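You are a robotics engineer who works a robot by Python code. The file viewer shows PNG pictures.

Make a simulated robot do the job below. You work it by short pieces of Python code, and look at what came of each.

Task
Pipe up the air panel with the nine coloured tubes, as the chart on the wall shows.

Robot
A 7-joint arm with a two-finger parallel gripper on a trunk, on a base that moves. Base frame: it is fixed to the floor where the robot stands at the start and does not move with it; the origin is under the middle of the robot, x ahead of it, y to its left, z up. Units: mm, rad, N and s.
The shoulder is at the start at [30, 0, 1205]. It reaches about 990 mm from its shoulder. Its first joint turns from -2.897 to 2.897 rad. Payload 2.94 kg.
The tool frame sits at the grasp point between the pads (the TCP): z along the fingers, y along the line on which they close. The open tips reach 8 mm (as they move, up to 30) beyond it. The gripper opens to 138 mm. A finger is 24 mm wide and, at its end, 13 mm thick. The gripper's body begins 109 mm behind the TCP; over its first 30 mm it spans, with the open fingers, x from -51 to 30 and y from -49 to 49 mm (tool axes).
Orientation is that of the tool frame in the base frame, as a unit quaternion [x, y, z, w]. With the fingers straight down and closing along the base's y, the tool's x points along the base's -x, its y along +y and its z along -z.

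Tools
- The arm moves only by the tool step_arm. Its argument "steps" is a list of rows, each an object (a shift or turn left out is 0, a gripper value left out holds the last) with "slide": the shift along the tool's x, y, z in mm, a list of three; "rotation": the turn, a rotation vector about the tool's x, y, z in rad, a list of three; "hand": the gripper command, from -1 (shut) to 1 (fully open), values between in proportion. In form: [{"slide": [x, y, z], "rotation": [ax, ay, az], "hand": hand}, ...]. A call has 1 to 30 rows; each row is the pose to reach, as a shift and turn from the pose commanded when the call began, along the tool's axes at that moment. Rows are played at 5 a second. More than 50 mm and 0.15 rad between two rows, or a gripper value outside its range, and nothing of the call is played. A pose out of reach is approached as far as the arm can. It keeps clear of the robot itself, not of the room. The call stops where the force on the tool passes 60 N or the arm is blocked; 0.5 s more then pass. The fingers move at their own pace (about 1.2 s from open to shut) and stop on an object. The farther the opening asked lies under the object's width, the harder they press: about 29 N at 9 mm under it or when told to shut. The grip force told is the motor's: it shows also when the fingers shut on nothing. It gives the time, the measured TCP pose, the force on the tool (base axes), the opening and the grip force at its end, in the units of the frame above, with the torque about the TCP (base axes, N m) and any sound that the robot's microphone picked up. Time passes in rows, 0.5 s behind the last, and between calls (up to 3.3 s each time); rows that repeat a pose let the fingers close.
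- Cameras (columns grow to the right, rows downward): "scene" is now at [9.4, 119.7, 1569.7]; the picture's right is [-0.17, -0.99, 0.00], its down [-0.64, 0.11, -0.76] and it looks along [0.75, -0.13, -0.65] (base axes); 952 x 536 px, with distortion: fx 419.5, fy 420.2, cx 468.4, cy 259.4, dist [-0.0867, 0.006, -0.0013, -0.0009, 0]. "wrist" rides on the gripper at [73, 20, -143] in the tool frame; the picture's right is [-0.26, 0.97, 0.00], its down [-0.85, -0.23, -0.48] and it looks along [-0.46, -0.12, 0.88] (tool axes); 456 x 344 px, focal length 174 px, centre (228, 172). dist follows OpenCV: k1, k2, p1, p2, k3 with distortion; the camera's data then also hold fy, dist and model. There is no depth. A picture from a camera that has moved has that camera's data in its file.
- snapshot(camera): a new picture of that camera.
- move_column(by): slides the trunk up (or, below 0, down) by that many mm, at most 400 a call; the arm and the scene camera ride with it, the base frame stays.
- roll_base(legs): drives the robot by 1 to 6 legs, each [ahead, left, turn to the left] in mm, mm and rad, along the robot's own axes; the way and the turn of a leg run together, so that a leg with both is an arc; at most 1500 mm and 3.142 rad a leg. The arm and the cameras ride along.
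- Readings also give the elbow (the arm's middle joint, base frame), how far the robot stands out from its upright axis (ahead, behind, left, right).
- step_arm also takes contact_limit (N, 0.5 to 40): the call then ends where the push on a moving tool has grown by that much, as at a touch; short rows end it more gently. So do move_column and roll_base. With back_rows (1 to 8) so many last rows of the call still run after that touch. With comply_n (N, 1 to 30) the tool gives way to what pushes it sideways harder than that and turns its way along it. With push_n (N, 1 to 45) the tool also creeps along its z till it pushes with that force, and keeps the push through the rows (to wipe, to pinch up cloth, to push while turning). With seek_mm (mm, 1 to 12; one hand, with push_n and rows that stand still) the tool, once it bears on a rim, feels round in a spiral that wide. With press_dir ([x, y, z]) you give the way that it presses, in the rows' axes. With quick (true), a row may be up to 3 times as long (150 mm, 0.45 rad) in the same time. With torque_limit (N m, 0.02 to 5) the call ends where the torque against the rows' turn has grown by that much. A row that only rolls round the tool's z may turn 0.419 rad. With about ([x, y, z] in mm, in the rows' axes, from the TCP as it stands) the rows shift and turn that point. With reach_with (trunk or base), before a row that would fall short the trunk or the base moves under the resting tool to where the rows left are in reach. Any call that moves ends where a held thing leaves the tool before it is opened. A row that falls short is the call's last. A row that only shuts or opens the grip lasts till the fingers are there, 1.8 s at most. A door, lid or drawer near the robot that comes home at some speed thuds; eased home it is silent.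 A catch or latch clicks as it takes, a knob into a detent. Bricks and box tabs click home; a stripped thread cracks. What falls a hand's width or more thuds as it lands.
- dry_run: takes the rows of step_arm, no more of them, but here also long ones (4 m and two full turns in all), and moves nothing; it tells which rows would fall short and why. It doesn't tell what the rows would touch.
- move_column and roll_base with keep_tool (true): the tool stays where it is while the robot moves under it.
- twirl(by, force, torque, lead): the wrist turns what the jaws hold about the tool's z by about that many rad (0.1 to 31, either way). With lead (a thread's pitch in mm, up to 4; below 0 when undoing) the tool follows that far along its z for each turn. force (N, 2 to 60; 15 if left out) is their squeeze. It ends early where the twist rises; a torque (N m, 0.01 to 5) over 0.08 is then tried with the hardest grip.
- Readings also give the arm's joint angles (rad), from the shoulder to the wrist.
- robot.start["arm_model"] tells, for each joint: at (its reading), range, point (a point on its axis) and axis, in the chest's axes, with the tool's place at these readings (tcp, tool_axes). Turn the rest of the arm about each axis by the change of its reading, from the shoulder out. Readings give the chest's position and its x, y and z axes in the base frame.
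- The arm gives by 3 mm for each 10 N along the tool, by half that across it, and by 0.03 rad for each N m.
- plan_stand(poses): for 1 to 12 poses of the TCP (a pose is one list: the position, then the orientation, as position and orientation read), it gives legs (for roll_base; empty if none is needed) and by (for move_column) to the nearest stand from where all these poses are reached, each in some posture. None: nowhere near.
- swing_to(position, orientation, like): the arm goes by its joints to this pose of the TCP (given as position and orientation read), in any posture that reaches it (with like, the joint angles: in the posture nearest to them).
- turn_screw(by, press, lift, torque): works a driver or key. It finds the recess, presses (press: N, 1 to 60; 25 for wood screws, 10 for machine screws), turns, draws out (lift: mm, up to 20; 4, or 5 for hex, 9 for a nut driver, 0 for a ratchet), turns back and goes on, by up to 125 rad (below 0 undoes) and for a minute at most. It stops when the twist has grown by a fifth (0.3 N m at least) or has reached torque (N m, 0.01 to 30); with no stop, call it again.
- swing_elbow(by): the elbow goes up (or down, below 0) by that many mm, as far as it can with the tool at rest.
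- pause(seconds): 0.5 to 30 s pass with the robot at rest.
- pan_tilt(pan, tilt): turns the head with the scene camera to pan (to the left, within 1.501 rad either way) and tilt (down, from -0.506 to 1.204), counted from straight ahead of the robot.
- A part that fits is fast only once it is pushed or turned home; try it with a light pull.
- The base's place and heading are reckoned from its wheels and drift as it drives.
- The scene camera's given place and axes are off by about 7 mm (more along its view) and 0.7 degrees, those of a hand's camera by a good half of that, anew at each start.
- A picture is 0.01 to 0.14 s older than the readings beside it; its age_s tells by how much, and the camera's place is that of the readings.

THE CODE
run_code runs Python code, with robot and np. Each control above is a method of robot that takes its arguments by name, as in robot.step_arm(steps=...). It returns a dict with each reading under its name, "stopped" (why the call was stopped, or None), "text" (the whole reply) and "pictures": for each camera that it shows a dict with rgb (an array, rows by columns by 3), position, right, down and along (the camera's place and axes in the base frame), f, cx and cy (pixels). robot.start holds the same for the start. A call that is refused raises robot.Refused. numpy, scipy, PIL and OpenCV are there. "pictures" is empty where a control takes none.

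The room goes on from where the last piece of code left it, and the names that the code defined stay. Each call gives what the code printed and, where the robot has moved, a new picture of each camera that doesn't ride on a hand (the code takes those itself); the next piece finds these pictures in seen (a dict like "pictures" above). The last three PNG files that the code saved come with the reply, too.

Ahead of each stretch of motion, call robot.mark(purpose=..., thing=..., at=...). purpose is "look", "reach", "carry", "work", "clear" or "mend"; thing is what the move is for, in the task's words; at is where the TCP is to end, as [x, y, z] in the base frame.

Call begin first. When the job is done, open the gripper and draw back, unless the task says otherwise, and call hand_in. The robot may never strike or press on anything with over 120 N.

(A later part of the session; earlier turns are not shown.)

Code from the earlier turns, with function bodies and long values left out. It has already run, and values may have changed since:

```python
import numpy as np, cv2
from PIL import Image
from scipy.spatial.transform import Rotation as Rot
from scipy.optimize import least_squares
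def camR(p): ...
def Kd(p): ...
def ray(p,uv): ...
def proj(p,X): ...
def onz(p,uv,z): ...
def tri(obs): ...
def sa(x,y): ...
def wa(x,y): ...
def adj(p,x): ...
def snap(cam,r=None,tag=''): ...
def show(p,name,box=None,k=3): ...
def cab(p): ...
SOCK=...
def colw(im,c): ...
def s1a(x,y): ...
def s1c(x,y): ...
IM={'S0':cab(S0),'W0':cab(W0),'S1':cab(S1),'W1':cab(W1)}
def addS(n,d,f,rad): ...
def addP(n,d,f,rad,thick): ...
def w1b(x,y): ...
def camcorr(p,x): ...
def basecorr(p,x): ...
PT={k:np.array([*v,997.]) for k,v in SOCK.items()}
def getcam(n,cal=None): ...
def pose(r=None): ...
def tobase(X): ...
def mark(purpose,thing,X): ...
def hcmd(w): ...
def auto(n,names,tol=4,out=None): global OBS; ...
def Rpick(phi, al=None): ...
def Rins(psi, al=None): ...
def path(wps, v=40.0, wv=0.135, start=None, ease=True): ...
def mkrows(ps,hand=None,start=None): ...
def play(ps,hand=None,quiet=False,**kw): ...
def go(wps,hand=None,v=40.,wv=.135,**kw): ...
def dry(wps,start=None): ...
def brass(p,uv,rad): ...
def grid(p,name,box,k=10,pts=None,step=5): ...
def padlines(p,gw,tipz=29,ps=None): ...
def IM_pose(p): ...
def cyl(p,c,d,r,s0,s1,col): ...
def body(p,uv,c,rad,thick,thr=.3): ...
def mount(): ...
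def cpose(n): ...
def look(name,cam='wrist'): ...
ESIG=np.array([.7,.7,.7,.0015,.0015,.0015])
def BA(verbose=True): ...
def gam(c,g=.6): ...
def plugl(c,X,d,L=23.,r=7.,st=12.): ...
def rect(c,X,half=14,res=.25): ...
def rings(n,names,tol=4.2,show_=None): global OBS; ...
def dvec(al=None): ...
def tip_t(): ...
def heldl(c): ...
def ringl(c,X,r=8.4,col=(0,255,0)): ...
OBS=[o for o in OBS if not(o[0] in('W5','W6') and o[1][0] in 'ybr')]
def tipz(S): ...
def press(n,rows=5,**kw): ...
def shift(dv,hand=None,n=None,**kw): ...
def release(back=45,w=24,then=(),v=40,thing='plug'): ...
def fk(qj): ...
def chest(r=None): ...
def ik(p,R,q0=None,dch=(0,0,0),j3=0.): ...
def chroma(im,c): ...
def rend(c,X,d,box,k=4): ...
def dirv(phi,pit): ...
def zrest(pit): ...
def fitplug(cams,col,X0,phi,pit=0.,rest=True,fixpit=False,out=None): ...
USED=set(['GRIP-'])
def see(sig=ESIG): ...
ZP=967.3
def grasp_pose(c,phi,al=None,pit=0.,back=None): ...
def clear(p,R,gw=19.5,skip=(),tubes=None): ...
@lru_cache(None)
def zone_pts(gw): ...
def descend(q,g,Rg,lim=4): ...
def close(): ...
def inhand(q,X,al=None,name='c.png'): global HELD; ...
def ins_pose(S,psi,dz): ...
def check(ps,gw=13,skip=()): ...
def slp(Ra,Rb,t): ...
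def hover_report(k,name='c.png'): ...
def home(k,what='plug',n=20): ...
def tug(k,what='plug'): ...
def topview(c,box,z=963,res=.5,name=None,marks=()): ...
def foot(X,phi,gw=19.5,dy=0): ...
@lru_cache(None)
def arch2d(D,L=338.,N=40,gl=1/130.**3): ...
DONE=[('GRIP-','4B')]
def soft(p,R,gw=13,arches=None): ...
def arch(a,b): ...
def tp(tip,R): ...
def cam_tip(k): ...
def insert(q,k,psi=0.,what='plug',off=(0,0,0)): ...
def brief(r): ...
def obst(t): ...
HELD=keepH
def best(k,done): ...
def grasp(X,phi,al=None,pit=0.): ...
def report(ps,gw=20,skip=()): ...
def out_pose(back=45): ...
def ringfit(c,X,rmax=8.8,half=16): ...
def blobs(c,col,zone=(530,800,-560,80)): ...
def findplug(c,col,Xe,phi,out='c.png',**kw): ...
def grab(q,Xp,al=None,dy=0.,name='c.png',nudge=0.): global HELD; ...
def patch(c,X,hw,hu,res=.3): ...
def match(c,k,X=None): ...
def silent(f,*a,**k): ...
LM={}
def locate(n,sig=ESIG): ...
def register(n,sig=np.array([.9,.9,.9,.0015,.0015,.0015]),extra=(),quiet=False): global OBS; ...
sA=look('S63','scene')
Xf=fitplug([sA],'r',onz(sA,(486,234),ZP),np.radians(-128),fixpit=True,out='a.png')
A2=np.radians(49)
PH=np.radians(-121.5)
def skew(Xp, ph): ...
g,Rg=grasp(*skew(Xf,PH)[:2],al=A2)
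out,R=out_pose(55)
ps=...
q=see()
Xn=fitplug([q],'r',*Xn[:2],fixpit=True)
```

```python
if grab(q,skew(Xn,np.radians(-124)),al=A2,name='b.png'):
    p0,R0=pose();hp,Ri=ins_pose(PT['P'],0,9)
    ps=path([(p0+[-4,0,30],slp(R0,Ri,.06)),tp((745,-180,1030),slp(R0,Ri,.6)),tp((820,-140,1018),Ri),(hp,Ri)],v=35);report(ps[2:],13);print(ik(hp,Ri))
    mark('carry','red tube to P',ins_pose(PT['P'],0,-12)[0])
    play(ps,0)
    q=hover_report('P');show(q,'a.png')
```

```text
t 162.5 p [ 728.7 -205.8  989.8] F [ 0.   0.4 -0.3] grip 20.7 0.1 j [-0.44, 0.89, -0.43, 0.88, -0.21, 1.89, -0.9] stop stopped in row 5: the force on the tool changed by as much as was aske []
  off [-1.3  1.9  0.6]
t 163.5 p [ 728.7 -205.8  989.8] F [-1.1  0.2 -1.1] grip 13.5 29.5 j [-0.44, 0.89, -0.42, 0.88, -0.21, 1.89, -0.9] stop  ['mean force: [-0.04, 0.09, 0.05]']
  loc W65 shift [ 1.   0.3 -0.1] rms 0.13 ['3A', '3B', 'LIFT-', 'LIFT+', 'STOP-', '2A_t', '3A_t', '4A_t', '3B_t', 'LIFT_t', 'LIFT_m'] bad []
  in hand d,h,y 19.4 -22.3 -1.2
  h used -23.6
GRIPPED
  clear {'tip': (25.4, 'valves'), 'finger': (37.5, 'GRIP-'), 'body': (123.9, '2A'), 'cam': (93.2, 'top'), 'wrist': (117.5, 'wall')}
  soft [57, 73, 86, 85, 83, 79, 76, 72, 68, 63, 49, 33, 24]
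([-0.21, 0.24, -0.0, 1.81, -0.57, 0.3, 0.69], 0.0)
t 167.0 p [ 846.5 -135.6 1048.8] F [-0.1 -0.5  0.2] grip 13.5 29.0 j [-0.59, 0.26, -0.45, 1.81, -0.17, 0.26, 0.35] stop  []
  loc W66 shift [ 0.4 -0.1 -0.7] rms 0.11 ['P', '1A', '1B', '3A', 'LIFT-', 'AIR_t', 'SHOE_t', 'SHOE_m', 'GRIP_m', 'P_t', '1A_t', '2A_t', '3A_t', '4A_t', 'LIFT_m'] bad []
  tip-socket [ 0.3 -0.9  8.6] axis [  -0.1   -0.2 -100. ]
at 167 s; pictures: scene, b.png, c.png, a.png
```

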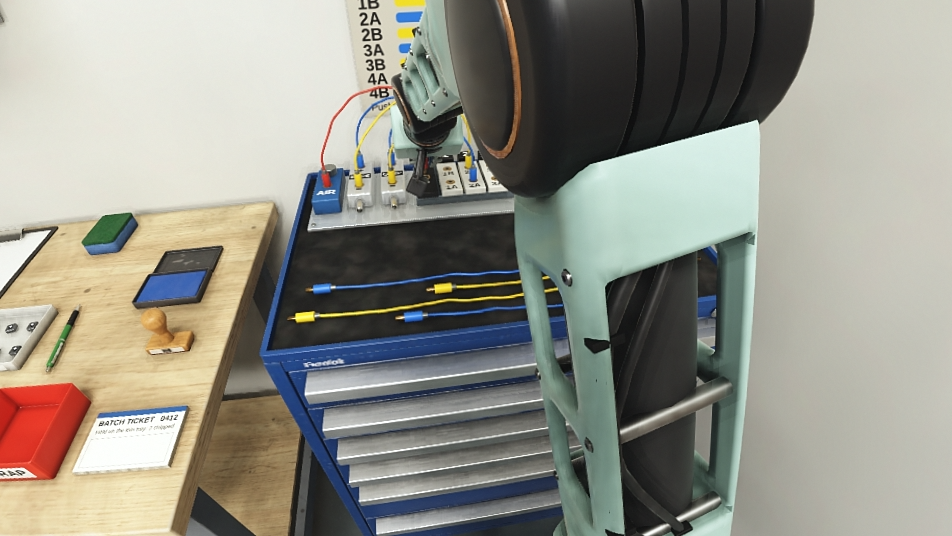

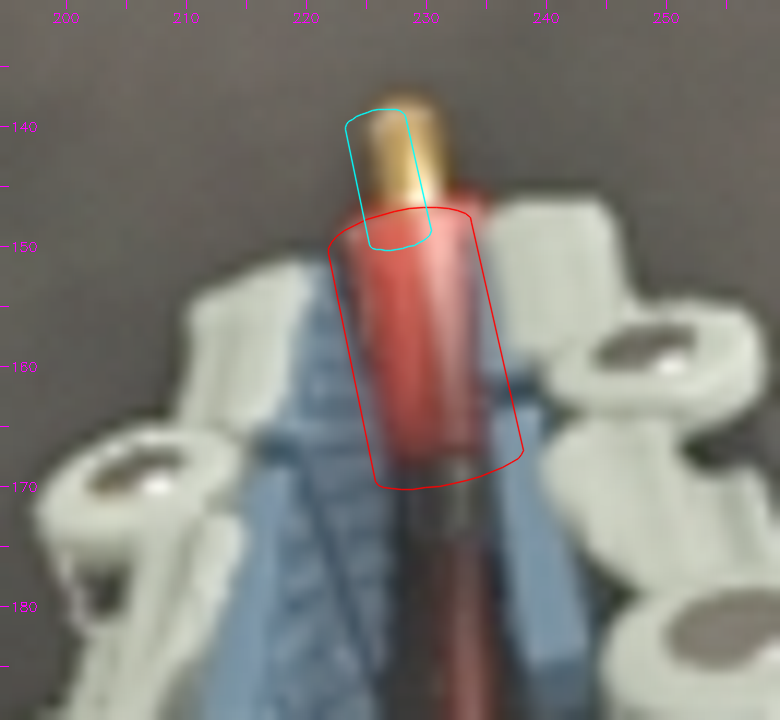

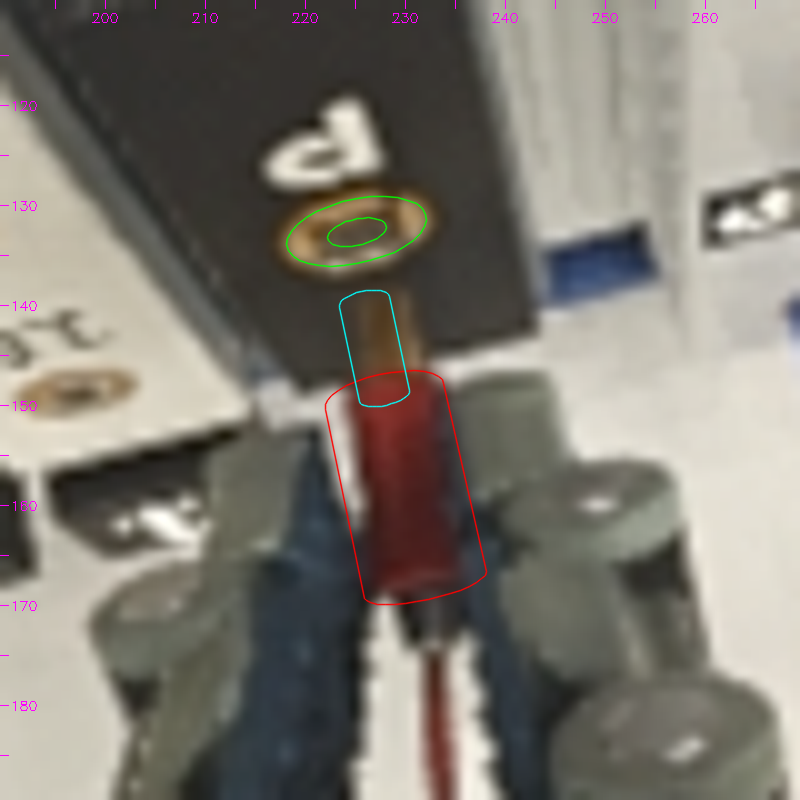

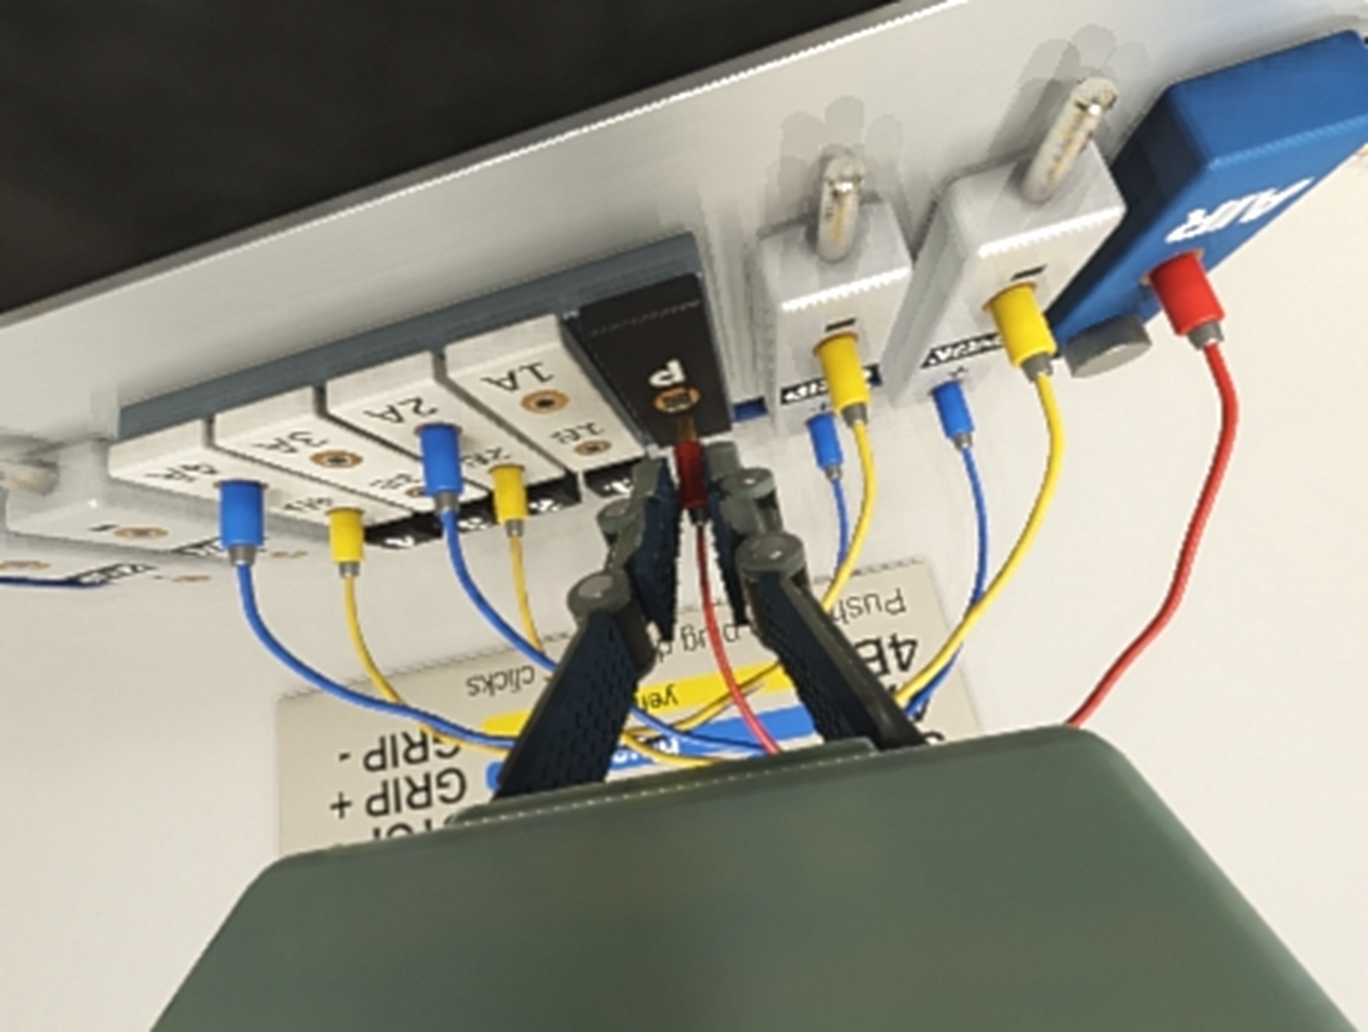

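```python
def ins_pose(S,psi,dz):
    d=HELD['d'];al=np.arctan2(d[0],d[2]);dn=dvec(al)[0]
    ax=np.cross(d,dn);Ra=Rot.from_rotvec(ax/(np.linalg.norm(ax)+1e-12)*np.arcsin(np.linalg.norm(ax))).as_matrix()
    R=Rins(psi,al)@Ra;return np.array(S)+[0,0,dz]-R@tip_t(),R
d=dvec(A2)[0]+[0,.06,0];HELD['d']=d/np.linalg.norm(d);HELD['c'][1]=.75
c65=register('W65',quiet=True)
a1=grid(gam(c65,.7),None,(208,130,252,185),14,heldl(c65)+[cyl(c65,c65['pose'][0]+c65['pose'][1]@HELD['c'],c65['pose'][1]@HELD['d'],4.3,-18.5,-11.5,(0,255,0))])
a2=grid(gam(q,.55),None,(208,130,252,185),14,heldl(q)+[cyl(q,q['pose'][0]+q['pose'][1]@HELD['c'],q['pose'][1]@HELD['d'],4.3,-18.5,-11.5,(0,255,0))])
Image.fromarray(np.hstack([a1,a2])).save('a.png')
P0,R0=q['pose'];print(P0+R0@tip_t()-PT['P'],Rot.from_matrix(ins_pose(PT['P'],0,0)[1]@R0.T).as_rotvec()*57.3)
```

```text
[0.3 1.2 8.6] [-3.3 -0.1 -0.2]
at 167 s; pictures: a.png
```

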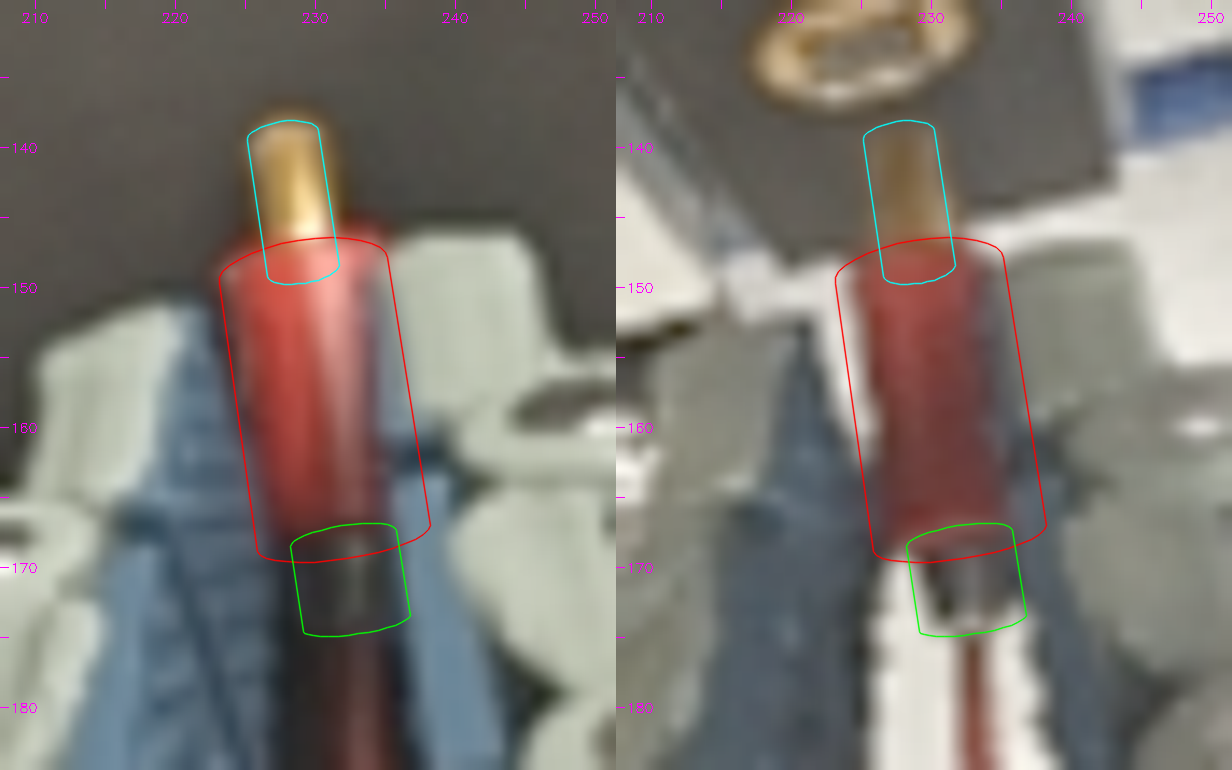

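```python
HELD['c'][1]=.85
ok=insert(q,'P',0,'red plug')
q=hover_report('P');show(q,'a.png')
```

```text
t 169.0 p [ 846.5 -134.3 1033.1] F [-0.6  0.7  0.3] grip 13.5 29.0 j [-0.72, 0.3, -0.58, 1.83, -0.27, 0.23, 0.46] stop stopped in row 6: the force on the tool changed by as much as was aske []
  loc W67 shift [ 0.3  0.  -0.2] rms 0.12 ['1A', '1B', '3A', 'SHOE_t', 'SHOE_m', 'GRIP_m', 'P_t', '1A_t', '2A_t', '3A_t', '4A_t', 'LIFT_m'] bad ['P']
  cam tip [ 0.1  0.4 -5.9]  reading [-0.2  1.3 -5.9]
t 170.7 p [ 846.5 -134.1 1026.7] F [-1.3  0.  19.3] grip 12.5 29.4 j [-0.74, 0.32, -0.6, 1.85, -0.28, 0.18, 0.48] stop  ['mean force: [-1.55, -0.5, 12.71]', 'heard: snap']
  tip [  0.8   1.9 -11.7]
t 171.4 p [ 846.5 -135.1 1028.4] F [ 1.2  1.9 -7.9] grip 12.5 28.9 j [-0.7, 0.3, -0.56, 1.83, -0.26, 0.24, 0.44] stop  []
  tip [ -0.7   0.3 -10.8] Fz -7.9
HOLDS
  loc W68 shift [ 1.6  0.5 -1.3] rms 0.11 ['1A', '1B', '3A', 'SHOE_t', 'SHOE_m', 'GRIP_m', 'P_t', '1A_t', '2A_t', '3A_t', '4A_t'] bad []
  tip-socket [ -0.2   0.8 -11.8] axis [  -0.8    0.  -100. ]
at 171 s; pictures: scene, c.png, a.png
```

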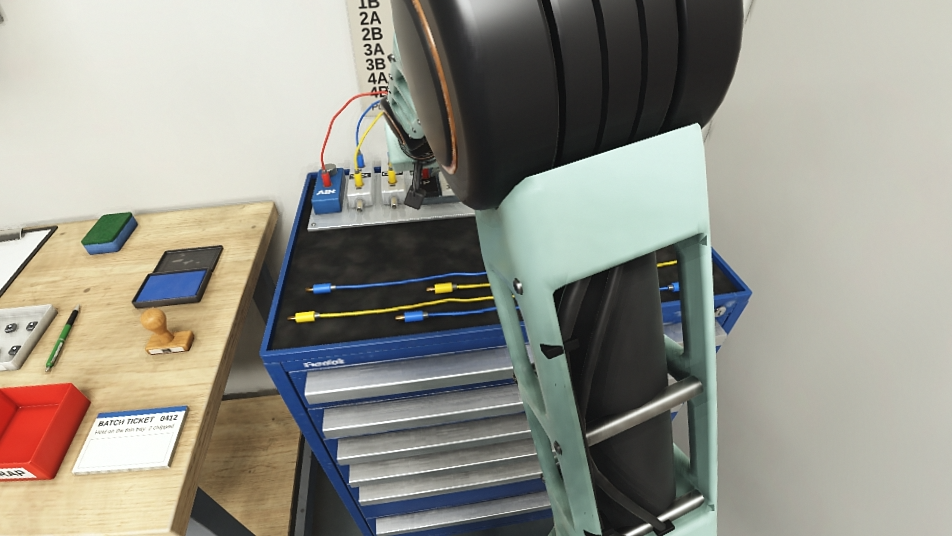

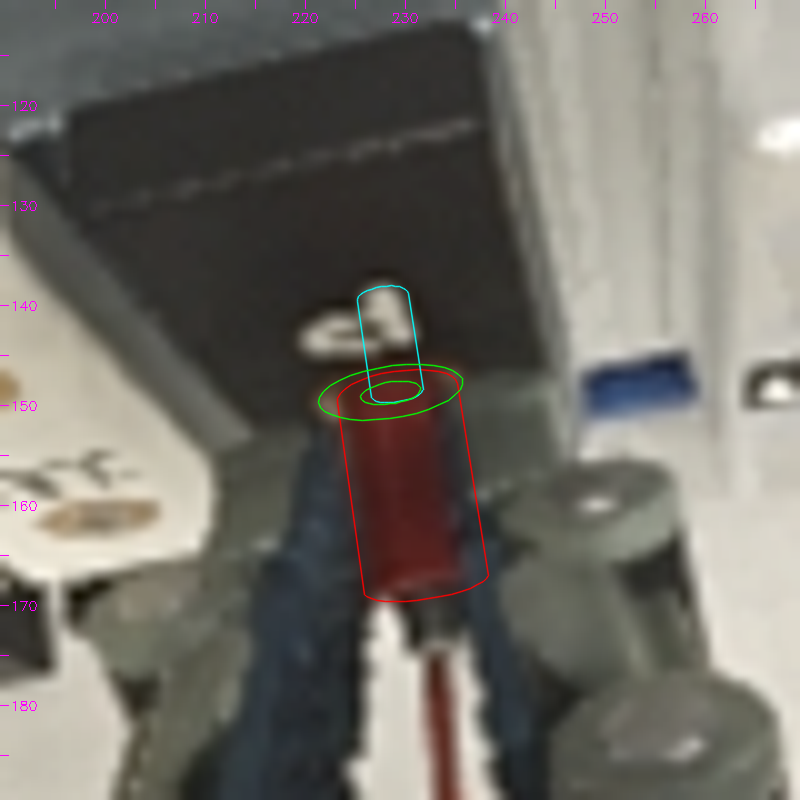

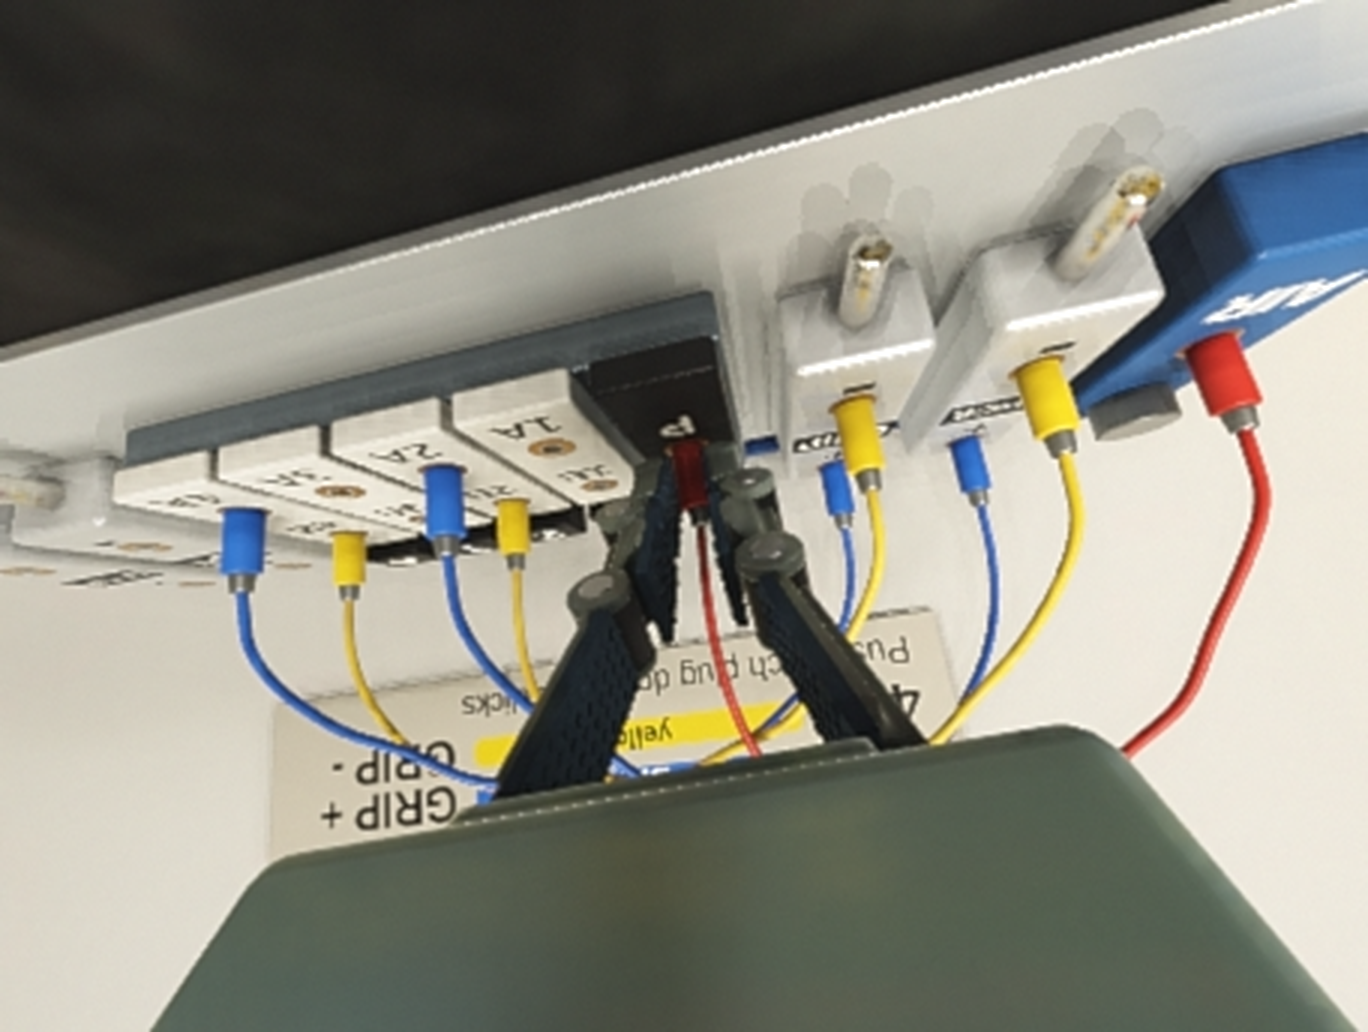

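```python
DONE.append(('AIR','P'))
q64=register('W64',quiet=True);q38=register('W38',quiet=True)
Xn=fitplug([q64,q38],'y',np.array([604,-138,ZP]),np.pi/2,fixpit=True,out='c.png')
a1=topview(q64,(550,660,-200,-80),963,.17,None,foot(Xn[0],Xn[1]));a2=topview(q38,(550,660,-200,-80),963,.17,None,foot(Xn[0],Xn[1]))
Image.fromarray(np.hstack([a1,a2])).save('b.png')
for al in(43,47):
    dt,ht=dvec(np.radians(al));g_,R_=grasp([0,0,0],0,al=np.radians(al));HELD={'c':-R_.T@g_,'d':dt}
    for psi in(-20,-10,0,10):
        p_,R_=ins_pose(PT['1B'],np.radians(psi),-12);print(al,psi,soft(p_,R_,19),soft(p_+[0,0,18],R_,13)['2A/SHOE+'],clear(p_,R_,19)['finger'])
```

```text
plug y [ 603.1 -139.1  967.3] phi 89.8 pitch 0.0 cost 864.0
43 -20 {'GRIP-/4B': 20.0, '4A/GRIP+': 57.0, '2B/SHOE-': 20.0, '2A/SHOE+': 16.0, 'AIR/P': -1.0} 10.0 (0.0, 'P')
43 -10 {'GRIP-/4B': 32.0, '4A/GRIP+': 52.0, '2B/SHOE-': 19.0, '2A/SHOE+': 7.0, 'AIR/P': 6.0} 3.0 (0.9, 'P')
43 0 {'GRIP-/4B': 38.0, '4A/GRIP+': 44.0, '2B/SHOE-': 13.0, '2A/SHOE+': -1.0, 'AIR/P': 11.0} -1.0 (6.5, 'P')
43 10 {'GRIP-/4B': 40.0, '4A/GRIP+': 34.0, '2B/SHOE-': 8.0, '2A/SHOE+': -0.0, 'AIR/P': 14.0} -1.0 (9.7, '2A')
47 -20 {'GRIP-/4B': 25.0, '4A/GRIP+': 63.0, '2B/SHOE-': 20.0, '2A/SHOE+': 18.0, 'AIR/P': -1.0} 13.0 (0.0, 'P')
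47 -10 {'GRIP-/4B': 37.0, '4A/GRIP+': 59.0, '2B/SHOE-': 19.0, '2A/SHOE+': 9.0, 'AIR/P': 5.0} 5.0 (0.8, 'P')
47 0 {'GRIP-/4B': 45.0, '4A/GRIP+': 50.0, '2B/SHOE-': 14.0, '2A/SHOE+': 1.0, 'AIR/P': 10.0} 0.0 (6.2, 'P')
47 10 {'GRIP-/4B': 48.0, '4A/GRIP+': 39.0, '2B/SHOE-': 9.0, '2A/SHOE+': -1.0, 'AIR/P': 14.0} -2.0 (6.9, '2A')
at 171 s; pictures: c.png, b.png
```

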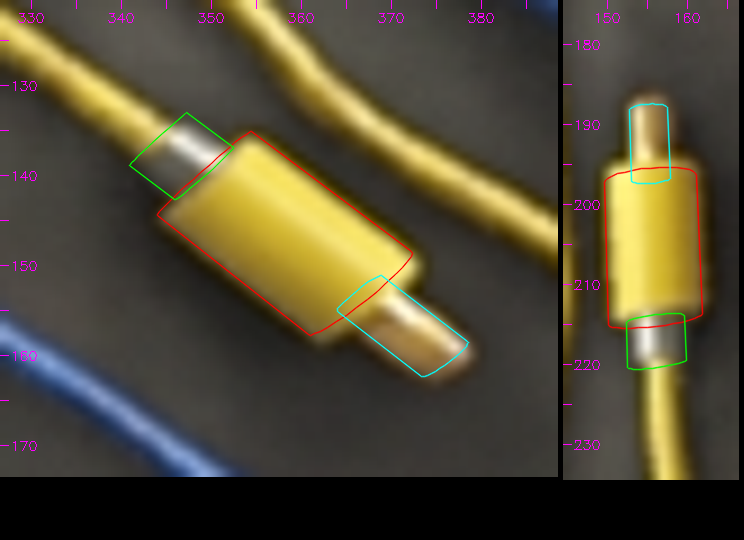

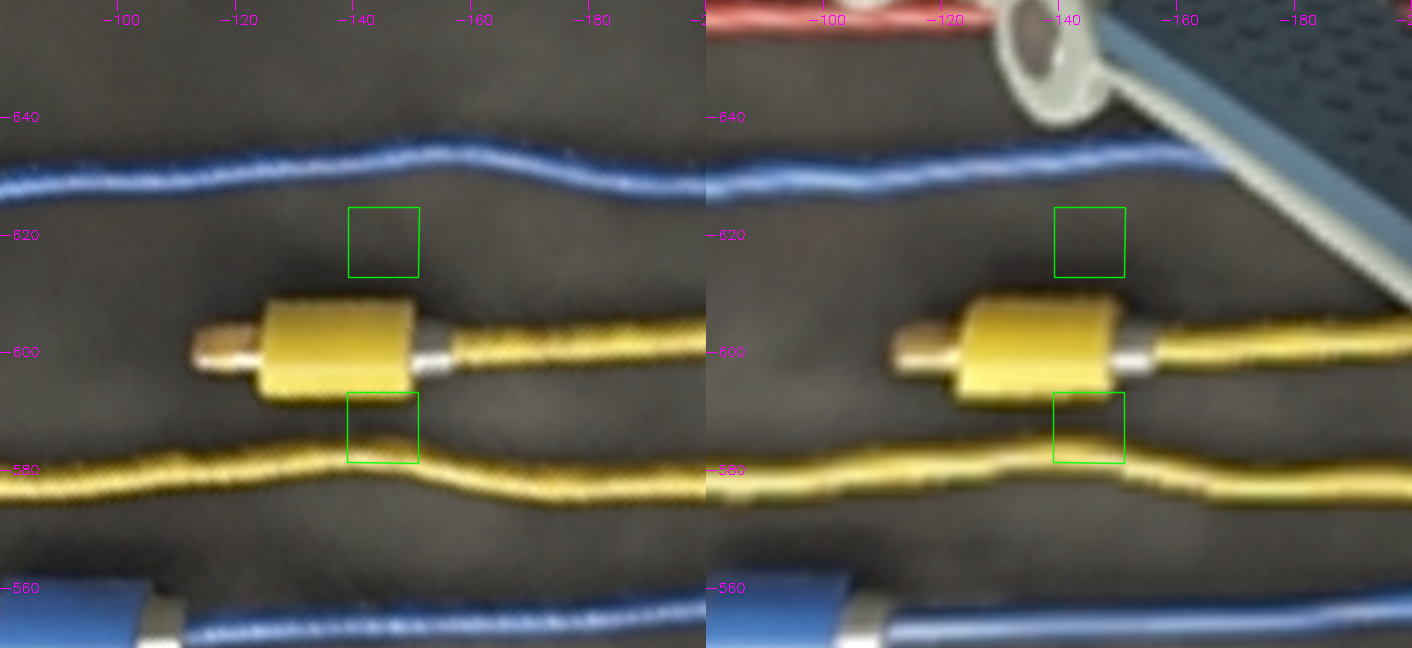

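```python
A2=np.radians(45)
g,Rg=grasp(*Xn[:2],al=A2);out,R=out_pose(60)
ps=path([(out,R),(np.array([690,-140,1075.]),slp(R,Rg,.45)),(g+[10,0,42],slp(R,Rg,.92)),(g+[1,0,21],Rg)],v=40);report(ps[1:])
release(thing='red plug in P',w=21)
mark('reach','left plug of the next yellow tube',g)
play(ps,19.5)
q=see();X1=fitplug([q],'y',*Xn,fixpit=True,out='c.png');show(q,'a.png')
```

```text
clear {'tip': (48.2, 'valves'), 'finger': (35.3, 'top'), 'body': (86.9, 'top'), 'cam': (116.8, 'top'), 'wrist': (135.7, 'top')}
  soft [40, 59, 76, 92, 107, 122, 135, 148, 160, 168, 170, 171, 174, 179, 186, 192, 195]
t 176.8 p [ 606.3 -159.3 1011.6] F [-0.7  0.1 -0.4] grip 18.8 0.1 j [-0.44, 0.26, -0.85, 1.95, 0.91, 1.49, 0.85] stop  []
  loc W69 shift [0. 0. 0.] rms None [] bad []
plug y [ 601.  -138.5  967.3] phi 89.7 pitch 0.0 cost 151.8
at 177 s; pictures: scene, c.png, a.png
```

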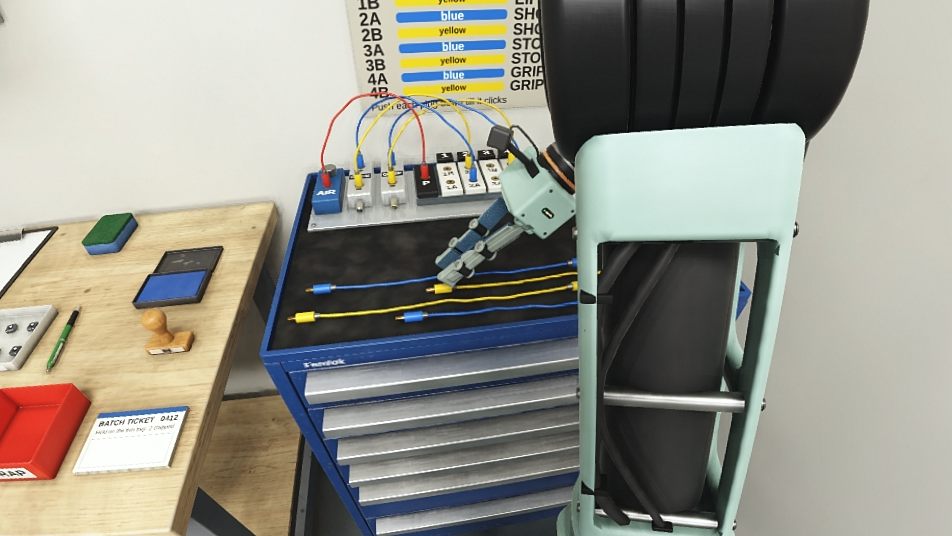

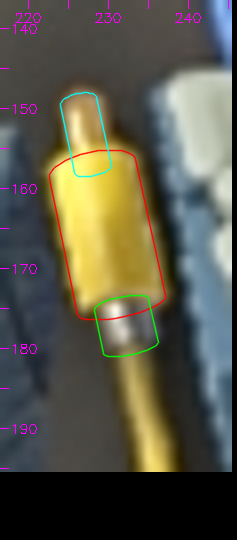

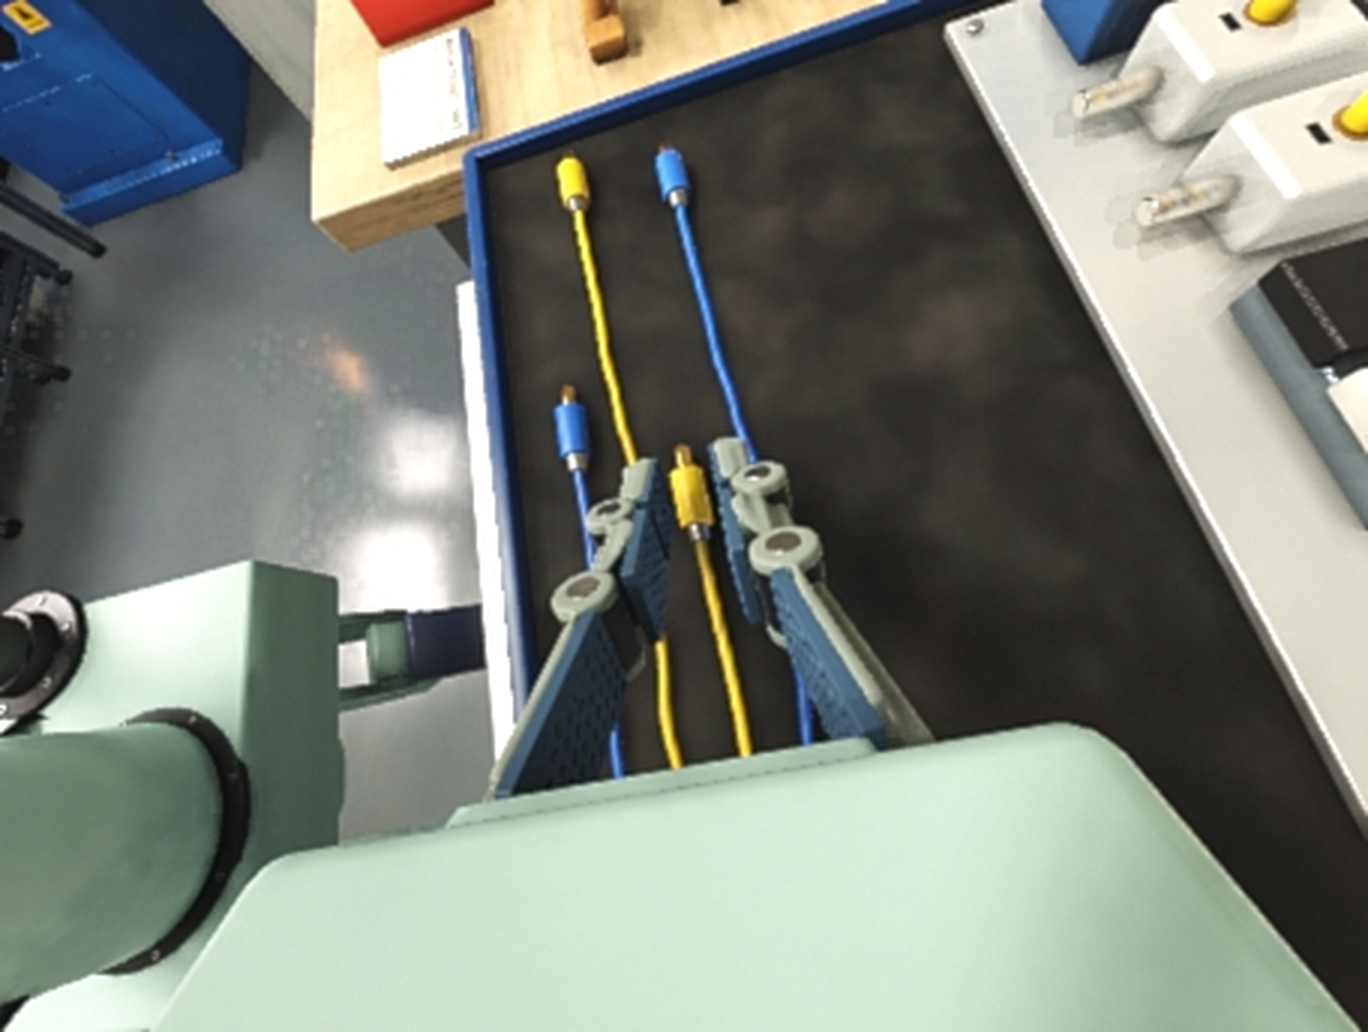

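```python
p,R=pose(); print(p, R)
print(X1)
import inspect
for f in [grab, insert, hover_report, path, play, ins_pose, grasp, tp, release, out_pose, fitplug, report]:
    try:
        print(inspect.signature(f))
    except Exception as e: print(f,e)
look('s.png','scene')
```

```text
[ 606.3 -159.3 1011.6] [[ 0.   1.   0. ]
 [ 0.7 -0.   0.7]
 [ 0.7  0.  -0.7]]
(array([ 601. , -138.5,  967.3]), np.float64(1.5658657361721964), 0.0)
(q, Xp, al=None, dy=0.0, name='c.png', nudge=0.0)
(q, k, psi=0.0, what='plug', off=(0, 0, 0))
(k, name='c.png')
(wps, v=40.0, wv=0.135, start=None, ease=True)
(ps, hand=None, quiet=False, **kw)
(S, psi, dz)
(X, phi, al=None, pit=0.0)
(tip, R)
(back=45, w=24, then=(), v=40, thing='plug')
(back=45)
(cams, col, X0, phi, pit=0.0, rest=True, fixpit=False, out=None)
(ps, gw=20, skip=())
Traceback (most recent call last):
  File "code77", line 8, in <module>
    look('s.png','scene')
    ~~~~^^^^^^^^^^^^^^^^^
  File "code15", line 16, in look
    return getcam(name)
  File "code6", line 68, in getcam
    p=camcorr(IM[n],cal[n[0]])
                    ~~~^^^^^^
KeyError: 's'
at 177 s; pictures: none, as the robot has not moved
```

```python
print(list(cal.keys()), list(IM.keys())[-12:])
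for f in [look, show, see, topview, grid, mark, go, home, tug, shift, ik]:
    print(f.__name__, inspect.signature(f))
c=look('S70','scene')
from PIL import Image
Image.fromarray(IM['S70']['rgb']).resize((1904,1072),Image.LANCZOS).save('a.png')
print(HELD, DONE, USED)
```

```text
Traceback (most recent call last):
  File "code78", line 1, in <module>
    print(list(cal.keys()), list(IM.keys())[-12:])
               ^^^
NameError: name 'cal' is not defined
at 177 s; pictures: none, as the robot has not moved
```

```python
del IM['s.png']
c=look('S70','scene')
show(c,'a.png',box=(250,60,800,480),k=3)
show(q,'b.png',k=3)
```

```text
at 177 s; pictures: a.png, b.png
```

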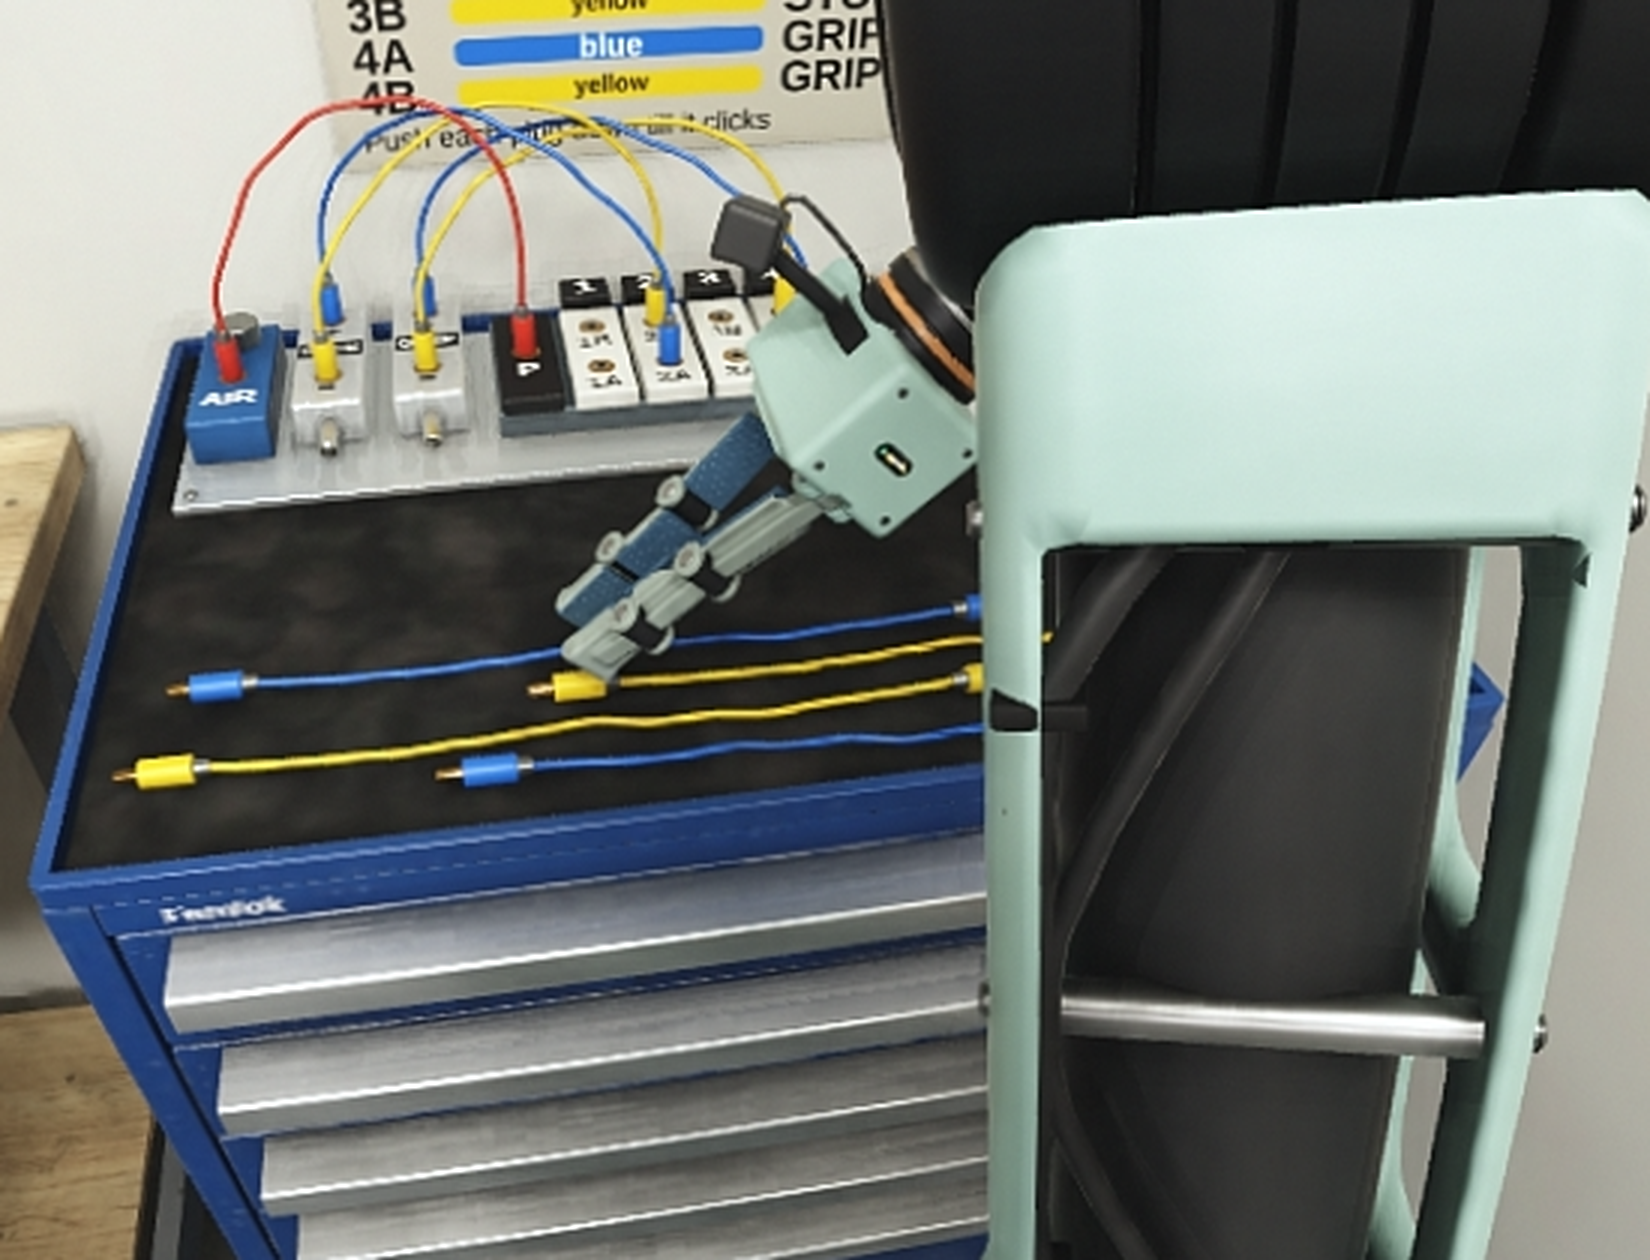

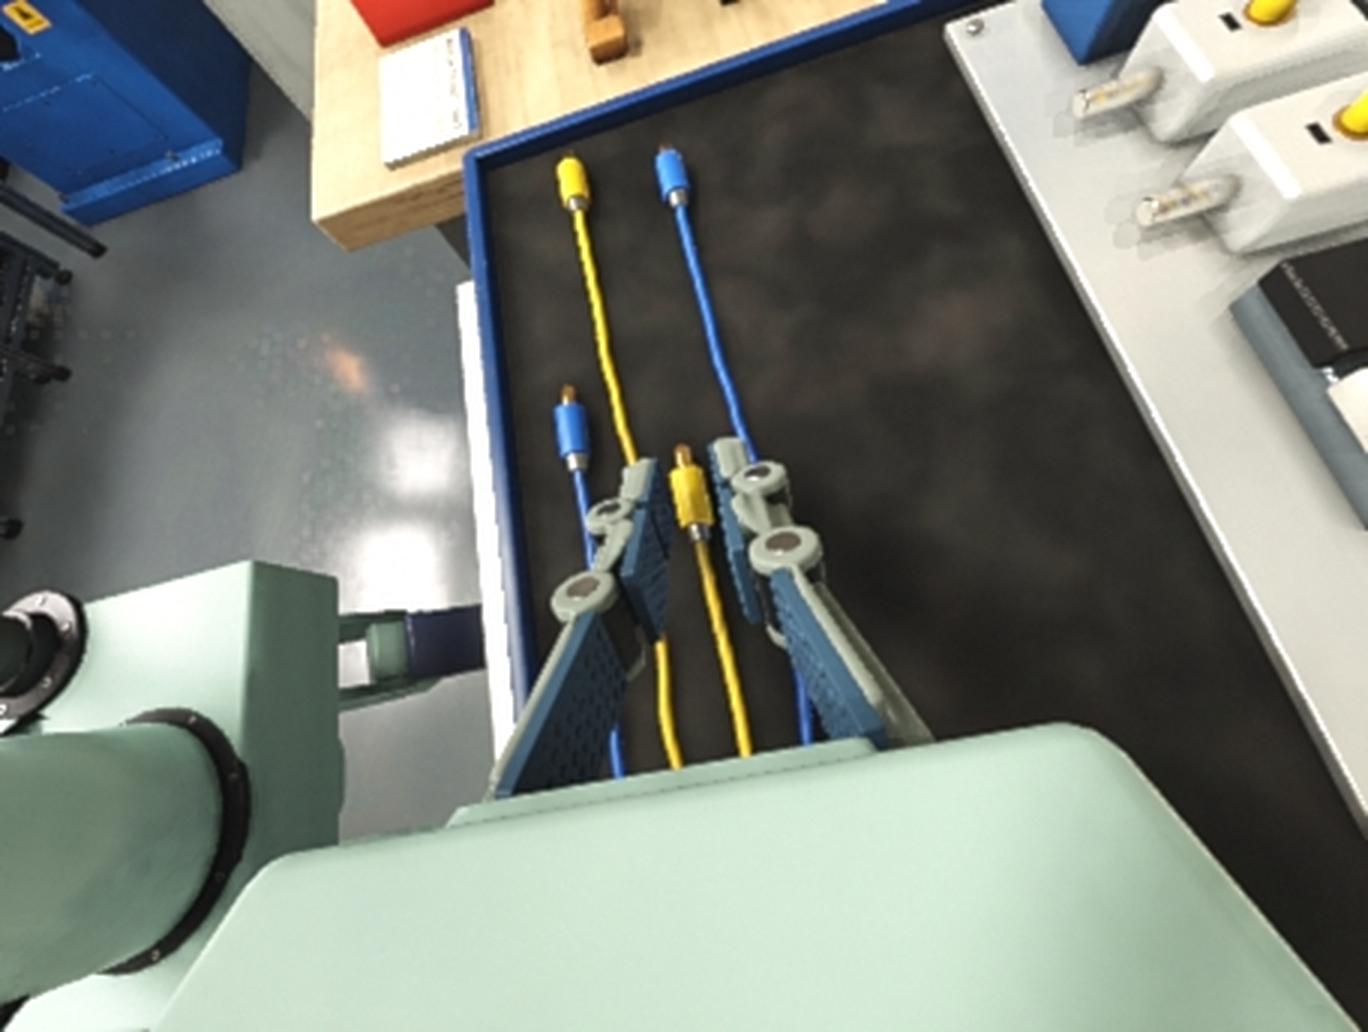

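```python
r=grab(q,X1,al=A2,dy=-1.3,nudge=-2.7,name='b.png')
print(HELD, pose())
```

```text
t 178.7 p [ 606.  -157.4  989. ] F [-0.4 -0.1 -0.5] grip 18.8 0.1 j [-0.42, 0.31, -0.83, 1.98, 0.93, 1.47, 0.79] stop  []
  off [1.1 0.2 0.6]
t 179.7 p [ 606.  -157.4  989. ] F [ 0.7  0.2 -0.6] grip 12.8 28.7 j [-0.42, 0.31, -0.83, 1.98, 0.93, 1.47, 0.79] stop  ['mean force: [-0.02, 0.01, -0.04]']
  loc W70 shift [0. 0. 0.] rms None [] bad []
  in hand d,h,y 18.1 -22.0 -5.0
  h used -23.0
GRIPPED
{'c': array([-3. ,  0. , 29.5]), 'd': array([0.7, 0. , 0.7])} (array([ 606. , -157.4,  989. ]), array([[-0. ,  1. ,  0. ],
       [ 0.7, -0. ,  0.7],
       [ 0.7,  0. , -0.7]]))
at 180 s; pictures: scene, b.png
```

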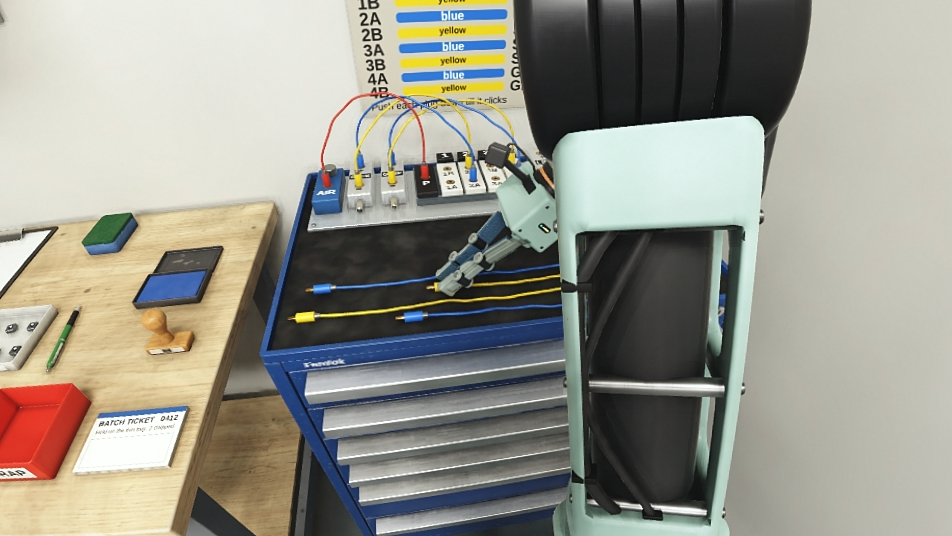

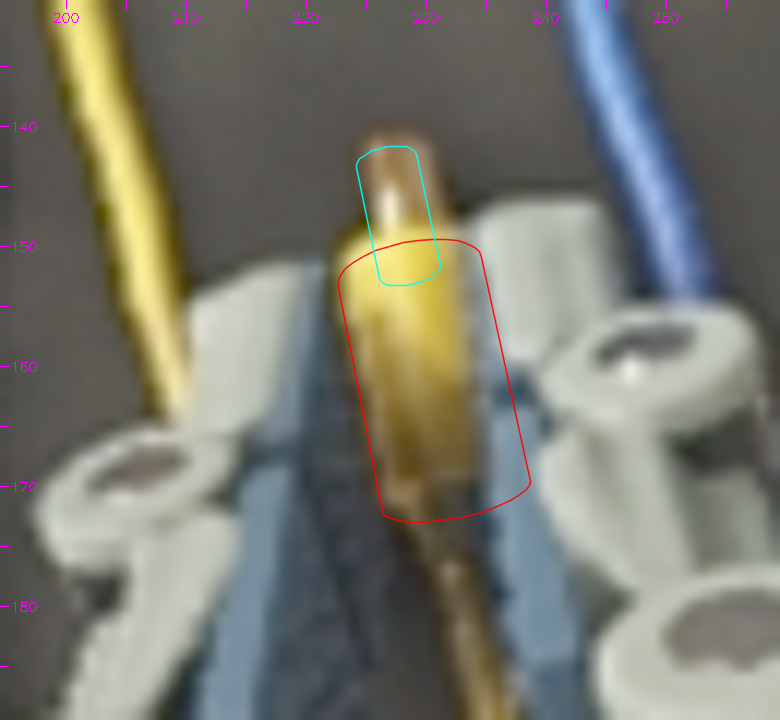

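```python
k='1B'; psi=np.radians(-4)
p0,R0=pose()
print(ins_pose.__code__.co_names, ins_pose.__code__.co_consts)
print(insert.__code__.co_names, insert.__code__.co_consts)
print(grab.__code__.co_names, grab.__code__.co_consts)
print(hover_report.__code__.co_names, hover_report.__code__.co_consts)
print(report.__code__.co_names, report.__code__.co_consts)
hp,Ri=ins_pose(PT[k],psi,8); print(hp,Ri)
hp2,Ri2=ins_pose(PT[k],-4,8); print(hp2,Ri2)
```

```text
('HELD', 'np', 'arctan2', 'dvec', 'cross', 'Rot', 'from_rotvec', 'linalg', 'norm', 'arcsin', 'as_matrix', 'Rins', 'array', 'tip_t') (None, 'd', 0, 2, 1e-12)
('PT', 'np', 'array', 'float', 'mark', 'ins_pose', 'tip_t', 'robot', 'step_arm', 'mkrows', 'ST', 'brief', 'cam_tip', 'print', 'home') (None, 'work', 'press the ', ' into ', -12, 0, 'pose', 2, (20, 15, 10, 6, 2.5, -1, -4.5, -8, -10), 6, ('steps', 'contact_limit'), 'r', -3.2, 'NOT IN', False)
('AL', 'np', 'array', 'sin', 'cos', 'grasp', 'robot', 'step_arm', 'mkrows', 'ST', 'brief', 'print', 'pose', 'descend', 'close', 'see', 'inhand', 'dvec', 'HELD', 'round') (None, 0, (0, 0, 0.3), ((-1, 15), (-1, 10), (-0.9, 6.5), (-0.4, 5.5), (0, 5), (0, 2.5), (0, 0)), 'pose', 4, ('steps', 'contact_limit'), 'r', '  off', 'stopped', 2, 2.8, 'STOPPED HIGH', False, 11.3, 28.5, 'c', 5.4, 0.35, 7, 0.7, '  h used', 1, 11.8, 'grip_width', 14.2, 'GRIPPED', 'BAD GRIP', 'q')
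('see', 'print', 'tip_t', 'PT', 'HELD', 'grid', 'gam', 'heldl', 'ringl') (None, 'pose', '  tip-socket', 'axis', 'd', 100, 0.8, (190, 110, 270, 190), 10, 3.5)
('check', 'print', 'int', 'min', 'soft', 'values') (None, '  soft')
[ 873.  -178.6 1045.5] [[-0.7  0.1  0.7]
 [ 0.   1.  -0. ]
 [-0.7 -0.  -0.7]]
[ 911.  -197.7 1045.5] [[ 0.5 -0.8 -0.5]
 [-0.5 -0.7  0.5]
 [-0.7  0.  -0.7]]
at 180 s; pictures: none, as the robot has not moved
```

```python
print(tip_t(pose()) if True else '')
hp,Ri=ins_pose(PT[k],psi,8)
ps=path([(p0+[0,-3,32],slp(R0,Ri,.05)),tp([690,-225,1035],slp(R0,Ri,.48)),tp([765,-203,1025],slp(R0,Ri,.86)),tp([815,-182,1015],Ri),tp([862,-180,1009],Ri),(hp,Ri)],v=35)
print(len(ps))
for p,R in ps: print(np.round(p), np.round(tip_t((p,R))), np.round(R[:,2],2))
report(ps)
print(robot.dry_run(steps=mkrows(ps[:30]))['text'])
```

```text
Traceback (most recent call last):
  File "code83", line 1, in <module>
    print(tip_t(pose()) if True else '')
          ~~~~~^^^^^^^^
TypeError: tip_t() takes 0 positional arguments but 1 was given
at 180 s; pictures: none, as the robot has not moved
```

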